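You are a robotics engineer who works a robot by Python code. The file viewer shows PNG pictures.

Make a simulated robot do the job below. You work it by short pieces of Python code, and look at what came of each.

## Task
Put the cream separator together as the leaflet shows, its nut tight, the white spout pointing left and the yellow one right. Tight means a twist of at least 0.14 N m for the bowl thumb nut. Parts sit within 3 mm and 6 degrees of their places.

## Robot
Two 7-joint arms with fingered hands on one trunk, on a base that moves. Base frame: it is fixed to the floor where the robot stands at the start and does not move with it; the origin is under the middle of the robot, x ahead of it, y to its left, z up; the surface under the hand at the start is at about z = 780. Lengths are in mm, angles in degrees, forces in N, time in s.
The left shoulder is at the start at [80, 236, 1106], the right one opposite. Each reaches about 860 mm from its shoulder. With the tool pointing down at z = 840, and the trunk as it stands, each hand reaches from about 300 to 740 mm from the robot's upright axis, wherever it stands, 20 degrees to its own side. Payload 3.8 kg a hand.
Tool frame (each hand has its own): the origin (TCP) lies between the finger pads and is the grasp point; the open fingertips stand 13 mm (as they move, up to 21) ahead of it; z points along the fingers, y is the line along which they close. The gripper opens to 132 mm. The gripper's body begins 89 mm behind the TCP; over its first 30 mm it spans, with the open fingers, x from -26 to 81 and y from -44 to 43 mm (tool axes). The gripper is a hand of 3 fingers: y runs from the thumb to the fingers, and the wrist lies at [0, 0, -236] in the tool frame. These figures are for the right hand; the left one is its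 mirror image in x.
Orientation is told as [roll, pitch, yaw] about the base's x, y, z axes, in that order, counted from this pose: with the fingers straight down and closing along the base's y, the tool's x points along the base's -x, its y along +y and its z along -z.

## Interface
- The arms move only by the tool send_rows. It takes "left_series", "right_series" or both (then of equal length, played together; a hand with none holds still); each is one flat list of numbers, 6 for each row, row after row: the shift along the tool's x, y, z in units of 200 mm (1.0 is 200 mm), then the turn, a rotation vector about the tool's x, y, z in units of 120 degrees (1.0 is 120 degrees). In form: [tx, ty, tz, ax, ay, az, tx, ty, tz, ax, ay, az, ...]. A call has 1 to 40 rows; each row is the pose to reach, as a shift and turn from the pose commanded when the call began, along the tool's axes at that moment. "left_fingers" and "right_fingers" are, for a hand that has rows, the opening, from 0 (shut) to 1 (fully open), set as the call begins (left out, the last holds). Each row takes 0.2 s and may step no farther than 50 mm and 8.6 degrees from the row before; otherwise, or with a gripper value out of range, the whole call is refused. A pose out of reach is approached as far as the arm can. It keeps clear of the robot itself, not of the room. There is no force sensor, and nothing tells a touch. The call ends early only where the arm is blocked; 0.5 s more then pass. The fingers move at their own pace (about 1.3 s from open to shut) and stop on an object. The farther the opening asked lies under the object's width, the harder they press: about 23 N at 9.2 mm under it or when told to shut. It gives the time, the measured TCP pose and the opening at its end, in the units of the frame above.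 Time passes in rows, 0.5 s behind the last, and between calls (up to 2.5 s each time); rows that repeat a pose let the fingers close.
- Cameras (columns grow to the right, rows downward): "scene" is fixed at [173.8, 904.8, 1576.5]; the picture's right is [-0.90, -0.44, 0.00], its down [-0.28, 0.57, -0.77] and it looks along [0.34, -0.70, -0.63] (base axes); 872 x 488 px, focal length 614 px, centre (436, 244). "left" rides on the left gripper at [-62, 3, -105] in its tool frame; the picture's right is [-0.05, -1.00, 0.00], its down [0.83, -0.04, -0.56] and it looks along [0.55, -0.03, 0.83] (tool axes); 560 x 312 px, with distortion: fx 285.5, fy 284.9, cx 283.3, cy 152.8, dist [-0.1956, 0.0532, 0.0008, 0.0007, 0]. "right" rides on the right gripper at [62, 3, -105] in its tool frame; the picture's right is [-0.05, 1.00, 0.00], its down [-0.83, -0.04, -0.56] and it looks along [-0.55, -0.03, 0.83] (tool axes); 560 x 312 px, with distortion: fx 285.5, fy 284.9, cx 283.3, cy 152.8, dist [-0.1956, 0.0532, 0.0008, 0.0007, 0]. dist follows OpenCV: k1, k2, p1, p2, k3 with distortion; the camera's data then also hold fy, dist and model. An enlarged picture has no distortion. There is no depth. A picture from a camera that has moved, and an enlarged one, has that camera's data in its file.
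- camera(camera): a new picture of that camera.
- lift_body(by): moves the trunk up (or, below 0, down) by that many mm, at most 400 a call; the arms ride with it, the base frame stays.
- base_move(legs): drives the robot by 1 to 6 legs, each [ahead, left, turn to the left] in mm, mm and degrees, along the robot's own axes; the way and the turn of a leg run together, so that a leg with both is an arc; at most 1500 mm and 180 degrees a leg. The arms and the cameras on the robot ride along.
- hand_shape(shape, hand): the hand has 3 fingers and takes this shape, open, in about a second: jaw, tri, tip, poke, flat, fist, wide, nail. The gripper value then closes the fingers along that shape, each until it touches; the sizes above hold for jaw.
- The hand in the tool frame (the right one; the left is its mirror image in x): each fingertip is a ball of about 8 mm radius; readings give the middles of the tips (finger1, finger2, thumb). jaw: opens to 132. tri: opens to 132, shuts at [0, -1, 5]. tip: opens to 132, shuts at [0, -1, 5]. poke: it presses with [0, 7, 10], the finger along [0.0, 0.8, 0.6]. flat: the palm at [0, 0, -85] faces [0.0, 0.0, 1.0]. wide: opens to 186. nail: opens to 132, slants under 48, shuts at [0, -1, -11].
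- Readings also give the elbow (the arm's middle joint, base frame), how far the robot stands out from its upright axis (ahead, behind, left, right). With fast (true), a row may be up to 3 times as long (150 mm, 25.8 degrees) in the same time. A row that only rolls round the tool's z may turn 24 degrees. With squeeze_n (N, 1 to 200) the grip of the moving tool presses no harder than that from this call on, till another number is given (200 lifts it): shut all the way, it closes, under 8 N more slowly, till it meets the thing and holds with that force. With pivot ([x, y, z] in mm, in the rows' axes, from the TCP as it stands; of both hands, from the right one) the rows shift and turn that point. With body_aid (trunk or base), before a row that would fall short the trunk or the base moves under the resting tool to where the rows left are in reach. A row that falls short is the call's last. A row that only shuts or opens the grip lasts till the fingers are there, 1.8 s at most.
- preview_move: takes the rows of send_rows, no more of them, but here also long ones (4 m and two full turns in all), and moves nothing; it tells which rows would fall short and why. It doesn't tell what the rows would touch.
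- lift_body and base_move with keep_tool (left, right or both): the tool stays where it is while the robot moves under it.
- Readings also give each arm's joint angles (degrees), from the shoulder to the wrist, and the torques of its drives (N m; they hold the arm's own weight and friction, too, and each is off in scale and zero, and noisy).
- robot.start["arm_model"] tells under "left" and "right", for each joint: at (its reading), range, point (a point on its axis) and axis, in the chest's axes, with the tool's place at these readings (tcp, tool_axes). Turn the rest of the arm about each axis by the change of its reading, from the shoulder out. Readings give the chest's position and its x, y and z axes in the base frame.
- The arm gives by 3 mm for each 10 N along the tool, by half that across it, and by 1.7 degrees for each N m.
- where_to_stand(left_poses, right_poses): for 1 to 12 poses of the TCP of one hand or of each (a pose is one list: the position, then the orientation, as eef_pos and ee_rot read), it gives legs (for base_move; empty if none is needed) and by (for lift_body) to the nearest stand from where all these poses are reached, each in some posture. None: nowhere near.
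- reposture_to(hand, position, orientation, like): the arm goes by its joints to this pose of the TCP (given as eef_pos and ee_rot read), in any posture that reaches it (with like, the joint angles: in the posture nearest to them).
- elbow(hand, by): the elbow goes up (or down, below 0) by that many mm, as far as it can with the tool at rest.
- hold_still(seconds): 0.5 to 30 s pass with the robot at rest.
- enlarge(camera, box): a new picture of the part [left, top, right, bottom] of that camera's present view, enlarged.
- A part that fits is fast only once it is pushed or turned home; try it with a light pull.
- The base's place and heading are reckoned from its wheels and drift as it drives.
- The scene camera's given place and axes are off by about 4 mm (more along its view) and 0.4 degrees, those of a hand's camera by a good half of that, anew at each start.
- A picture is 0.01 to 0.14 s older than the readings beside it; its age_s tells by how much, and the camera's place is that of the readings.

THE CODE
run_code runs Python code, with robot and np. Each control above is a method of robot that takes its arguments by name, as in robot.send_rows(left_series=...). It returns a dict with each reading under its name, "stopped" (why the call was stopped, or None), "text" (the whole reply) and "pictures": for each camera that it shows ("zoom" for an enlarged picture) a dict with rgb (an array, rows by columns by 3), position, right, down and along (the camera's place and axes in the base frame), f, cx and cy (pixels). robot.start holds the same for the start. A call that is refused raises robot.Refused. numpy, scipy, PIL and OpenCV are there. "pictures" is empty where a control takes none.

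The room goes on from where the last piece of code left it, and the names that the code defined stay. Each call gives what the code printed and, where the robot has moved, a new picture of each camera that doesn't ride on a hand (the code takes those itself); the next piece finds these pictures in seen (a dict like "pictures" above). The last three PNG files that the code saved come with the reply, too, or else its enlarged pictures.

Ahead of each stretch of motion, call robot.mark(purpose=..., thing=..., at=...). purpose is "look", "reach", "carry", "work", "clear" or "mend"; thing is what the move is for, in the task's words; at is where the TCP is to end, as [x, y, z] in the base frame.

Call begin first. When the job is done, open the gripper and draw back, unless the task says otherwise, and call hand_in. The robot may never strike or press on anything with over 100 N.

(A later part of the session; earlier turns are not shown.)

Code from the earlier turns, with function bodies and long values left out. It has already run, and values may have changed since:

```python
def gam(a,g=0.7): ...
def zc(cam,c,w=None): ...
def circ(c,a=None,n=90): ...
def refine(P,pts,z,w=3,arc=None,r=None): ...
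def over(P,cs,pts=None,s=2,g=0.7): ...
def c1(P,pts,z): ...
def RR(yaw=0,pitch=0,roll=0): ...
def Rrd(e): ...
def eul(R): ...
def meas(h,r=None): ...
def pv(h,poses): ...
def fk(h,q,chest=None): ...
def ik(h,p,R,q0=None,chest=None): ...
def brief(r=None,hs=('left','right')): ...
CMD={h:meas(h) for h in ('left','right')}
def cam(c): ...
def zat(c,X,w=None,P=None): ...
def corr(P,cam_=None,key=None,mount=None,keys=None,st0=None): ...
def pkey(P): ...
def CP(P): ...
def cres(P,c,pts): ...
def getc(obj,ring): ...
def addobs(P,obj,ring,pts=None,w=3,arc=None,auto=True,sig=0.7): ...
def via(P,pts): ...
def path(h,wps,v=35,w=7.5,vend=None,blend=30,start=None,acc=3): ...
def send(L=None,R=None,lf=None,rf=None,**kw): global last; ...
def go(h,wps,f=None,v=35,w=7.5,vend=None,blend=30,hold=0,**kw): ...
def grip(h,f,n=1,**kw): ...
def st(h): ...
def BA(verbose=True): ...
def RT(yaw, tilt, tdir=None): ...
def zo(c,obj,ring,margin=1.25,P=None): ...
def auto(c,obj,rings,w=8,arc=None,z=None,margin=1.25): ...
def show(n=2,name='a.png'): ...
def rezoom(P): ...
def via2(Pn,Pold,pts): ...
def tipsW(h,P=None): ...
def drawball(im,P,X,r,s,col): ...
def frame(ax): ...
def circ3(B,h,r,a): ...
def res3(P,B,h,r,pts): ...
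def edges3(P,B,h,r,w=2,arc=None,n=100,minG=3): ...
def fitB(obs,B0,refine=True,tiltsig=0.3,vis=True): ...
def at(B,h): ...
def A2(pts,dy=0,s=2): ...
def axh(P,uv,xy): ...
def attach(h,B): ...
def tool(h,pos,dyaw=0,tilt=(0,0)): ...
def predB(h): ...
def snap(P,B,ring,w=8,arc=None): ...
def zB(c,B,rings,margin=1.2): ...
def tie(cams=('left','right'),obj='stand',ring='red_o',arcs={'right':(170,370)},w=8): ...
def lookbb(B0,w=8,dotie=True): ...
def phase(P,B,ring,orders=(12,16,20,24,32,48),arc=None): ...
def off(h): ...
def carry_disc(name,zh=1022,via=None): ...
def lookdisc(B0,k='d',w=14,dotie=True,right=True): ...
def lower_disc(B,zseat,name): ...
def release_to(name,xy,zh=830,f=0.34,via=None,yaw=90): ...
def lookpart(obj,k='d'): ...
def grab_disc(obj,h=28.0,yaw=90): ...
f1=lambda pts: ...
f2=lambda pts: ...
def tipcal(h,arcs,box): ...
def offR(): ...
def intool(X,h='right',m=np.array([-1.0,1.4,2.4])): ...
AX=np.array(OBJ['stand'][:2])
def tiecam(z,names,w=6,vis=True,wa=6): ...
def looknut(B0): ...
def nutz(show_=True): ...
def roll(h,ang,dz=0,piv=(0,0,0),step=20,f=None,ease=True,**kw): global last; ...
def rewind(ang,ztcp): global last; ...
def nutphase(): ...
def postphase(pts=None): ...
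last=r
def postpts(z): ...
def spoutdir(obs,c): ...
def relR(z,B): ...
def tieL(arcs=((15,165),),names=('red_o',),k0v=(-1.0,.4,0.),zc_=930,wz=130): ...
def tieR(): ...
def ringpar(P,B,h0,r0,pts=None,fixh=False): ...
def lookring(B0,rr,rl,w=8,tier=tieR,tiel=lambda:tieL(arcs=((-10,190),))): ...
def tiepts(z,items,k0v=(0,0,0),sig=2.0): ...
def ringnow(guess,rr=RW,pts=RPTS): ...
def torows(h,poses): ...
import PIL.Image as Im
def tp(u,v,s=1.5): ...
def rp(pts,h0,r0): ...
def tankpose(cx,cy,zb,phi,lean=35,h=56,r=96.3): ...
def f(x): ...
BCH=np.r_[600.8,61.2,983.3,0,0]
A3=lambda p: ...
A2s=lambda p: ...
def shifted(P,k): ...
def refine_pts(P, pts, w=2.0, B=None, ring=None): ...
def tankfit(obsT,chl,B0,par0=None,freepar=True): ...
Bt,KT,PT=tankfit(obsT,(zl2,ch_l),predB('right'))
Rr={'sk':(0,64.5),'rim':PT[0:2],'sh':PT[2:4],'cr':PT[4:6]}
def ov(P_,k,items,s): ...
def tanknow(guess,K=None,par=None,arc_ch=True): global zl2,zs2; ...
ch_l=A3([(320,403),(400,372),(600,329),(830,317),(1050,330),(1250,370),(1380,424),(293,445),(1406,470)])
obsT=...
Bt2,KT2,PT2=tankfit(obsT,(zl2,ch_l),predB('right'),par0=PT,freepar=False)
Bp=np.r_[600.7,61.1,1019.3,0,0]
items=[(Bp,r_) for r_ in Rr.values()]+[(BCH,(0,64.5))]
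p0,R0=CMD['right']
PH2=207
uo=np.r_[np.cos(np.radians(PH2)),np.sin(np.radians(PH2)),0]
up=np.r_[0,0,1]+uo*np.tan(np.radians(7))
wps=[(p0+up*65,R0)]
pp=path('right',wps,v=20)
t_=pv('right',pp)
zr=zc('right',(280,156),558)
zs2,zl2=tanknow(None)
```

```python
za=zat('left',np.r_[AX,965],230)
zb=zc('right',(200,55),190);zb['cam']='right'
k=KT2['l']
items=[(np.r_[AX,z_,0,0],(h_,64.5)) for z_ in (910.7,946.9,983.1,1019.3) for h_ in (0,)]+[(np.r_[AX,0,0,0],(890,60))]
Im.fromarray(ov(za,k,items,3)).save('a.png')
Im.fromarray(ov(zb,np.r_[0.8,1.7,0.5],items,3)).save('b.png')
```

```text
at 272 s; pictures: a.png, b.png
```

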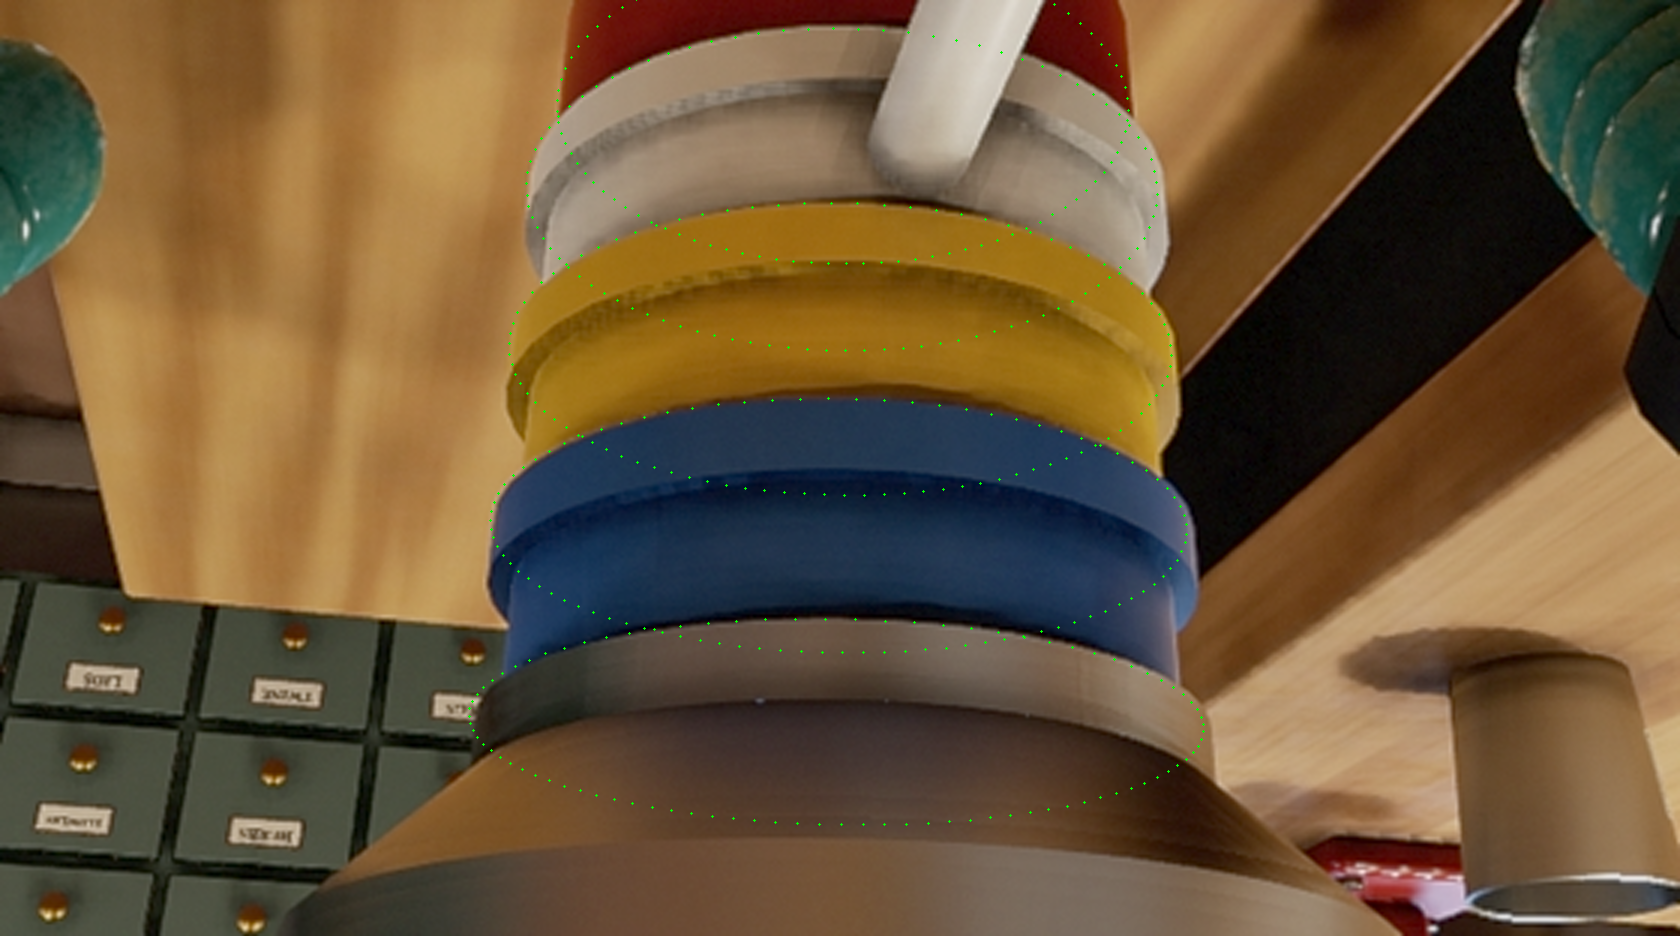

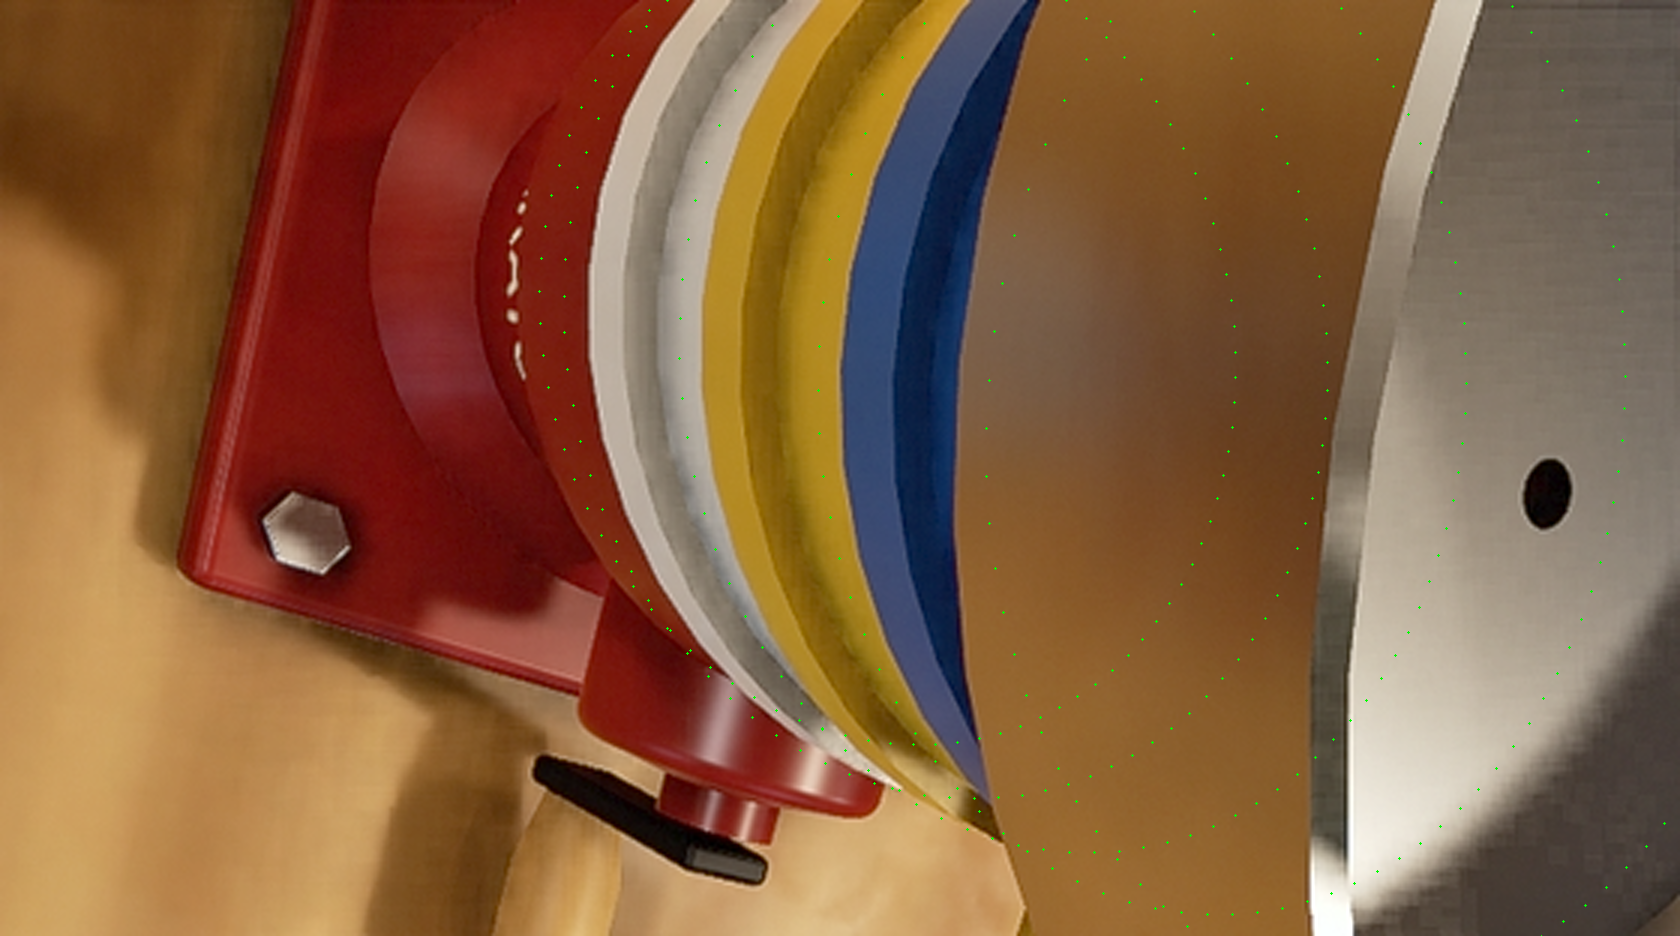

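```python
p0,R0=CMD['right']
Rend=RT(-75,20,10)
wr=[(p0+uo*25+[0,-25,8],R0),(np.r_[490,-230,1085],Rend)]
pr=path('right',wr,v=36,blend=25)
pl0,Rl0=CMD['left']
wl=[(np.r_[450,400,960],RT(80,10,290))]
pl=path('left',wl,v=24)
a_=pv('right',pr);b_=pv('left',pl);print(len(pr),a_[:250]);print(len(pl),b_[:250])
print(np.round([p for p,_ in pr]))
q=None
for p_,R_ in pl[::3]+pl[-1:]:
    q,e=ik('left',p_,R_,q0=q);print(np.round(q),round(e,2))
print([ (k,last[k]) for k in last if 'elbow' in k])
```

```text
10 every row is in reach
right fingertips at the last pose, as now bent (base frame): [[517.0, -210.0, 1091.0], [522.0, -234.0, 1091.0], [461.0, -238.0, 1070.0]]
10 every row is in reach
left fingertips at the last pose, as now bent (base frame): [[400.0, 420.0, 948.0], [396.0, 397.0, 952.0], [503.0, 391.0, 961.0]]
[[ 506.    6. 1143.]
 [ 496.  -10. 1146.]
 [ 488.  -39. 1145.]
 [ 488.  -73. 1134.]
 [ 488. -107. 1124.]
 [ 489. -141. 1113.]
 [ 489. -175. 1102.]
 [ 490. -205. 1093.]
 [ 490. -223. 1087.]
 [ 490. -230. 1085.]]
[105. 100. -64. 102. -52.  87.  36.] 0.0
[103. 108. -66. 110. -55.  84.  28.] 0.0
[100. 118. -70. 120. -60.  80.  19.] 0.0
[ 98. 124. -73. 125. -63.  76.  14.] 0.0
[ 98. 124. -73. 125. -63.  76.  14.] 0.0
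[('left_elbow', [282.0, 529.6, 1193.2]), ('right_elbow', [414.0, -355.7, 1306.3])]
at 272 s; pictures: scene
```

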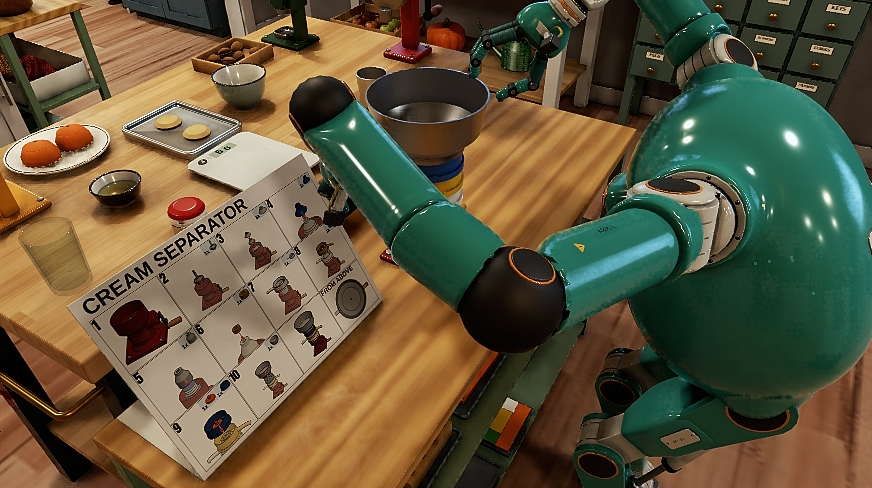

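```python
robot.mark(purpose='clear',thing='cream separator',at=[490,-230,1085])
send(L=pl,R=pr,rf=0.7);st('right');st('left')
zs=zat('scene',np.r_[AX,960],330)
Im.fromarray(gam(zs)).resize((1308,732),Im.LANCZOS).save('a.png')
zl=cam('left');zr=cam('right')
Im.fromarray(np.hstack([gam(zl),gam(zr)])).resize((1680,468),Im.LANCZOS).save('b.png')
Im.fromarray(np.vstack([robot.start['pictures']['scene']['rgb'],cam('scene')['rgb']])).save('c.png')
```

```text
t 274.7 right [ 490.3 -227.7 1086.2] [ 20.2  -1.8 -75.2] err [0.3 2.3 1.2] [-0.02 -0.28  0.11] w 91.5 tips [[11.6, 53.9, 4.8], [-11.5, 53.8, 5.7], [-0.7, -54.9, 3.6]]
    q [131.7, 96.2, -67.7, 133.8, 110.8, -90.5, 55.0] tq [8.62, -0.21, 4.73, -3.68, -0.19, 0.16, 0.05] chest [133.5, -0.5, 1101.6]
t 274.7 left [447.3 400.8 960.6] [-5.   8.7 79.8] err [-2.7  0.8  0.6] [-0.04  0.05  0.18] w 87.9 tips [[-12.1, 53.1, 5.6], [12.7, 53.5, 5.7], [-0.2, -54.1, 4.3]]
    q [94.8, 124.5, -70.0, 125.3, -62.4, 75.5, 13.3] tq [3.34, 3.38, 7.68, -2.05, 0.22, -0.09, -0.09] chest [133.5, -0.5, 1101.6]
at 275 s; pictures: scene, a.png, b.png, c.png
```

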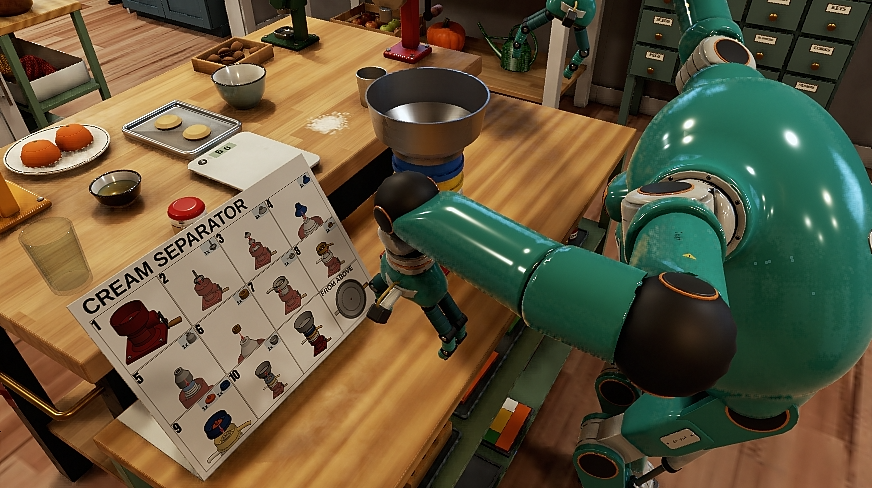

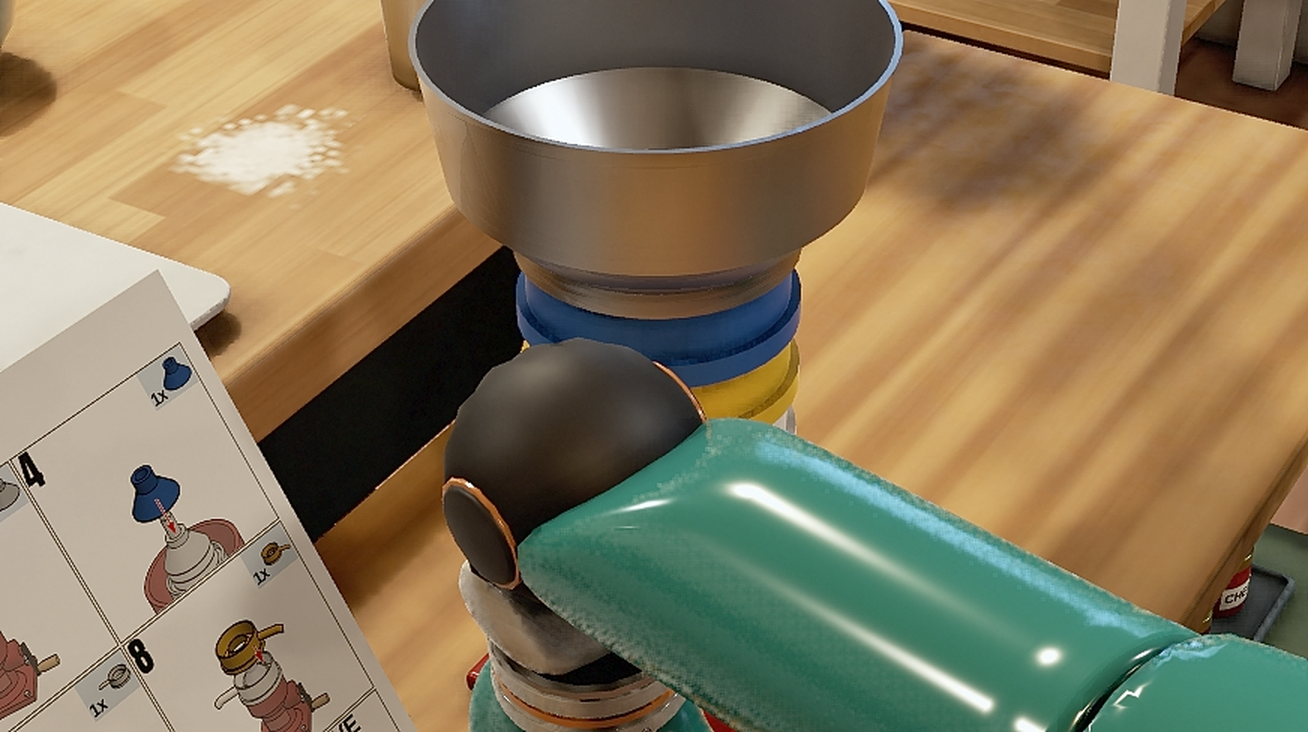

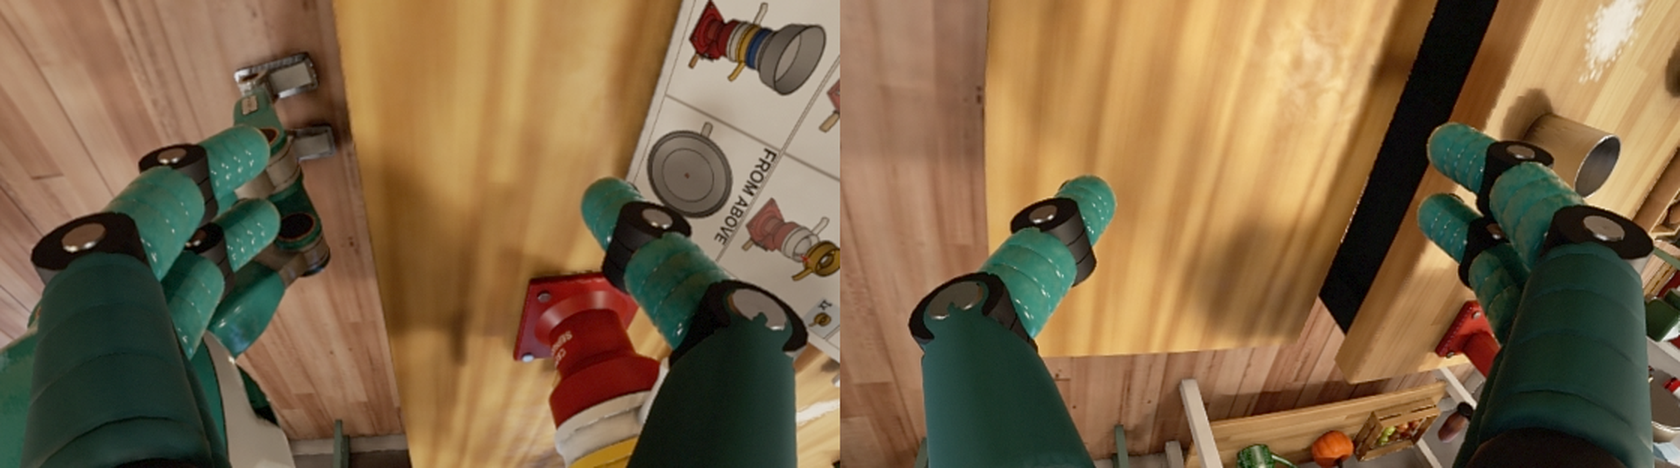

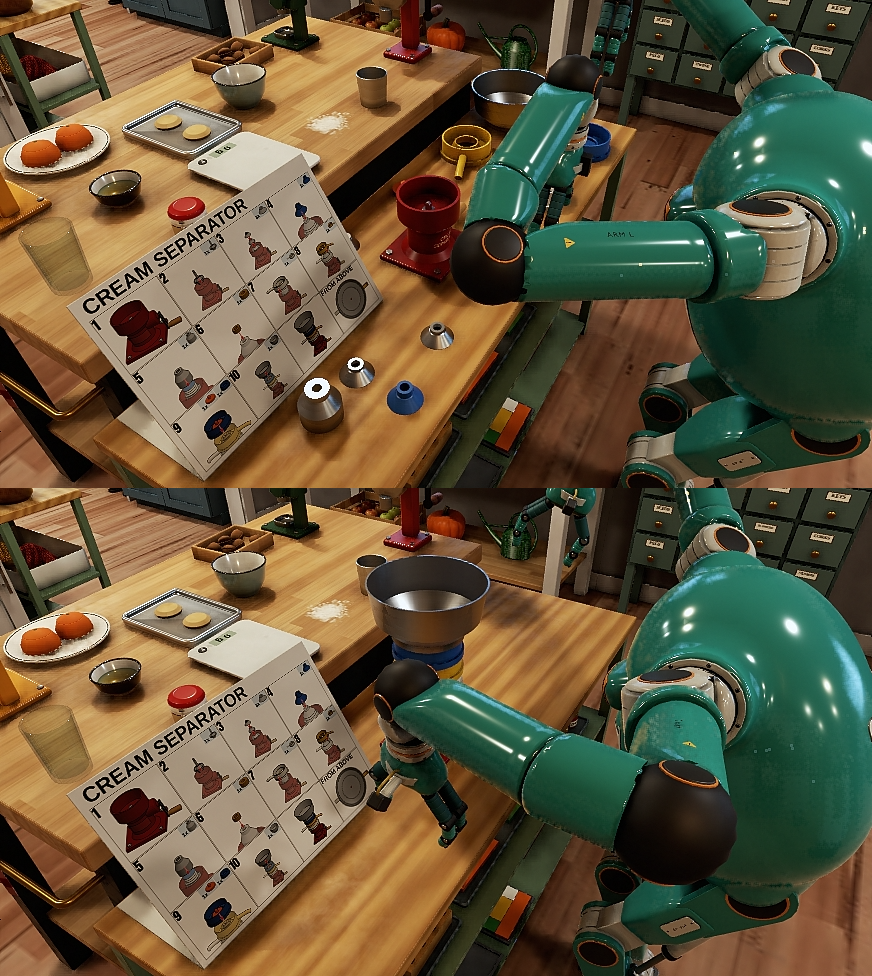

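Request:
hand_in()

```text
Handed in.
```

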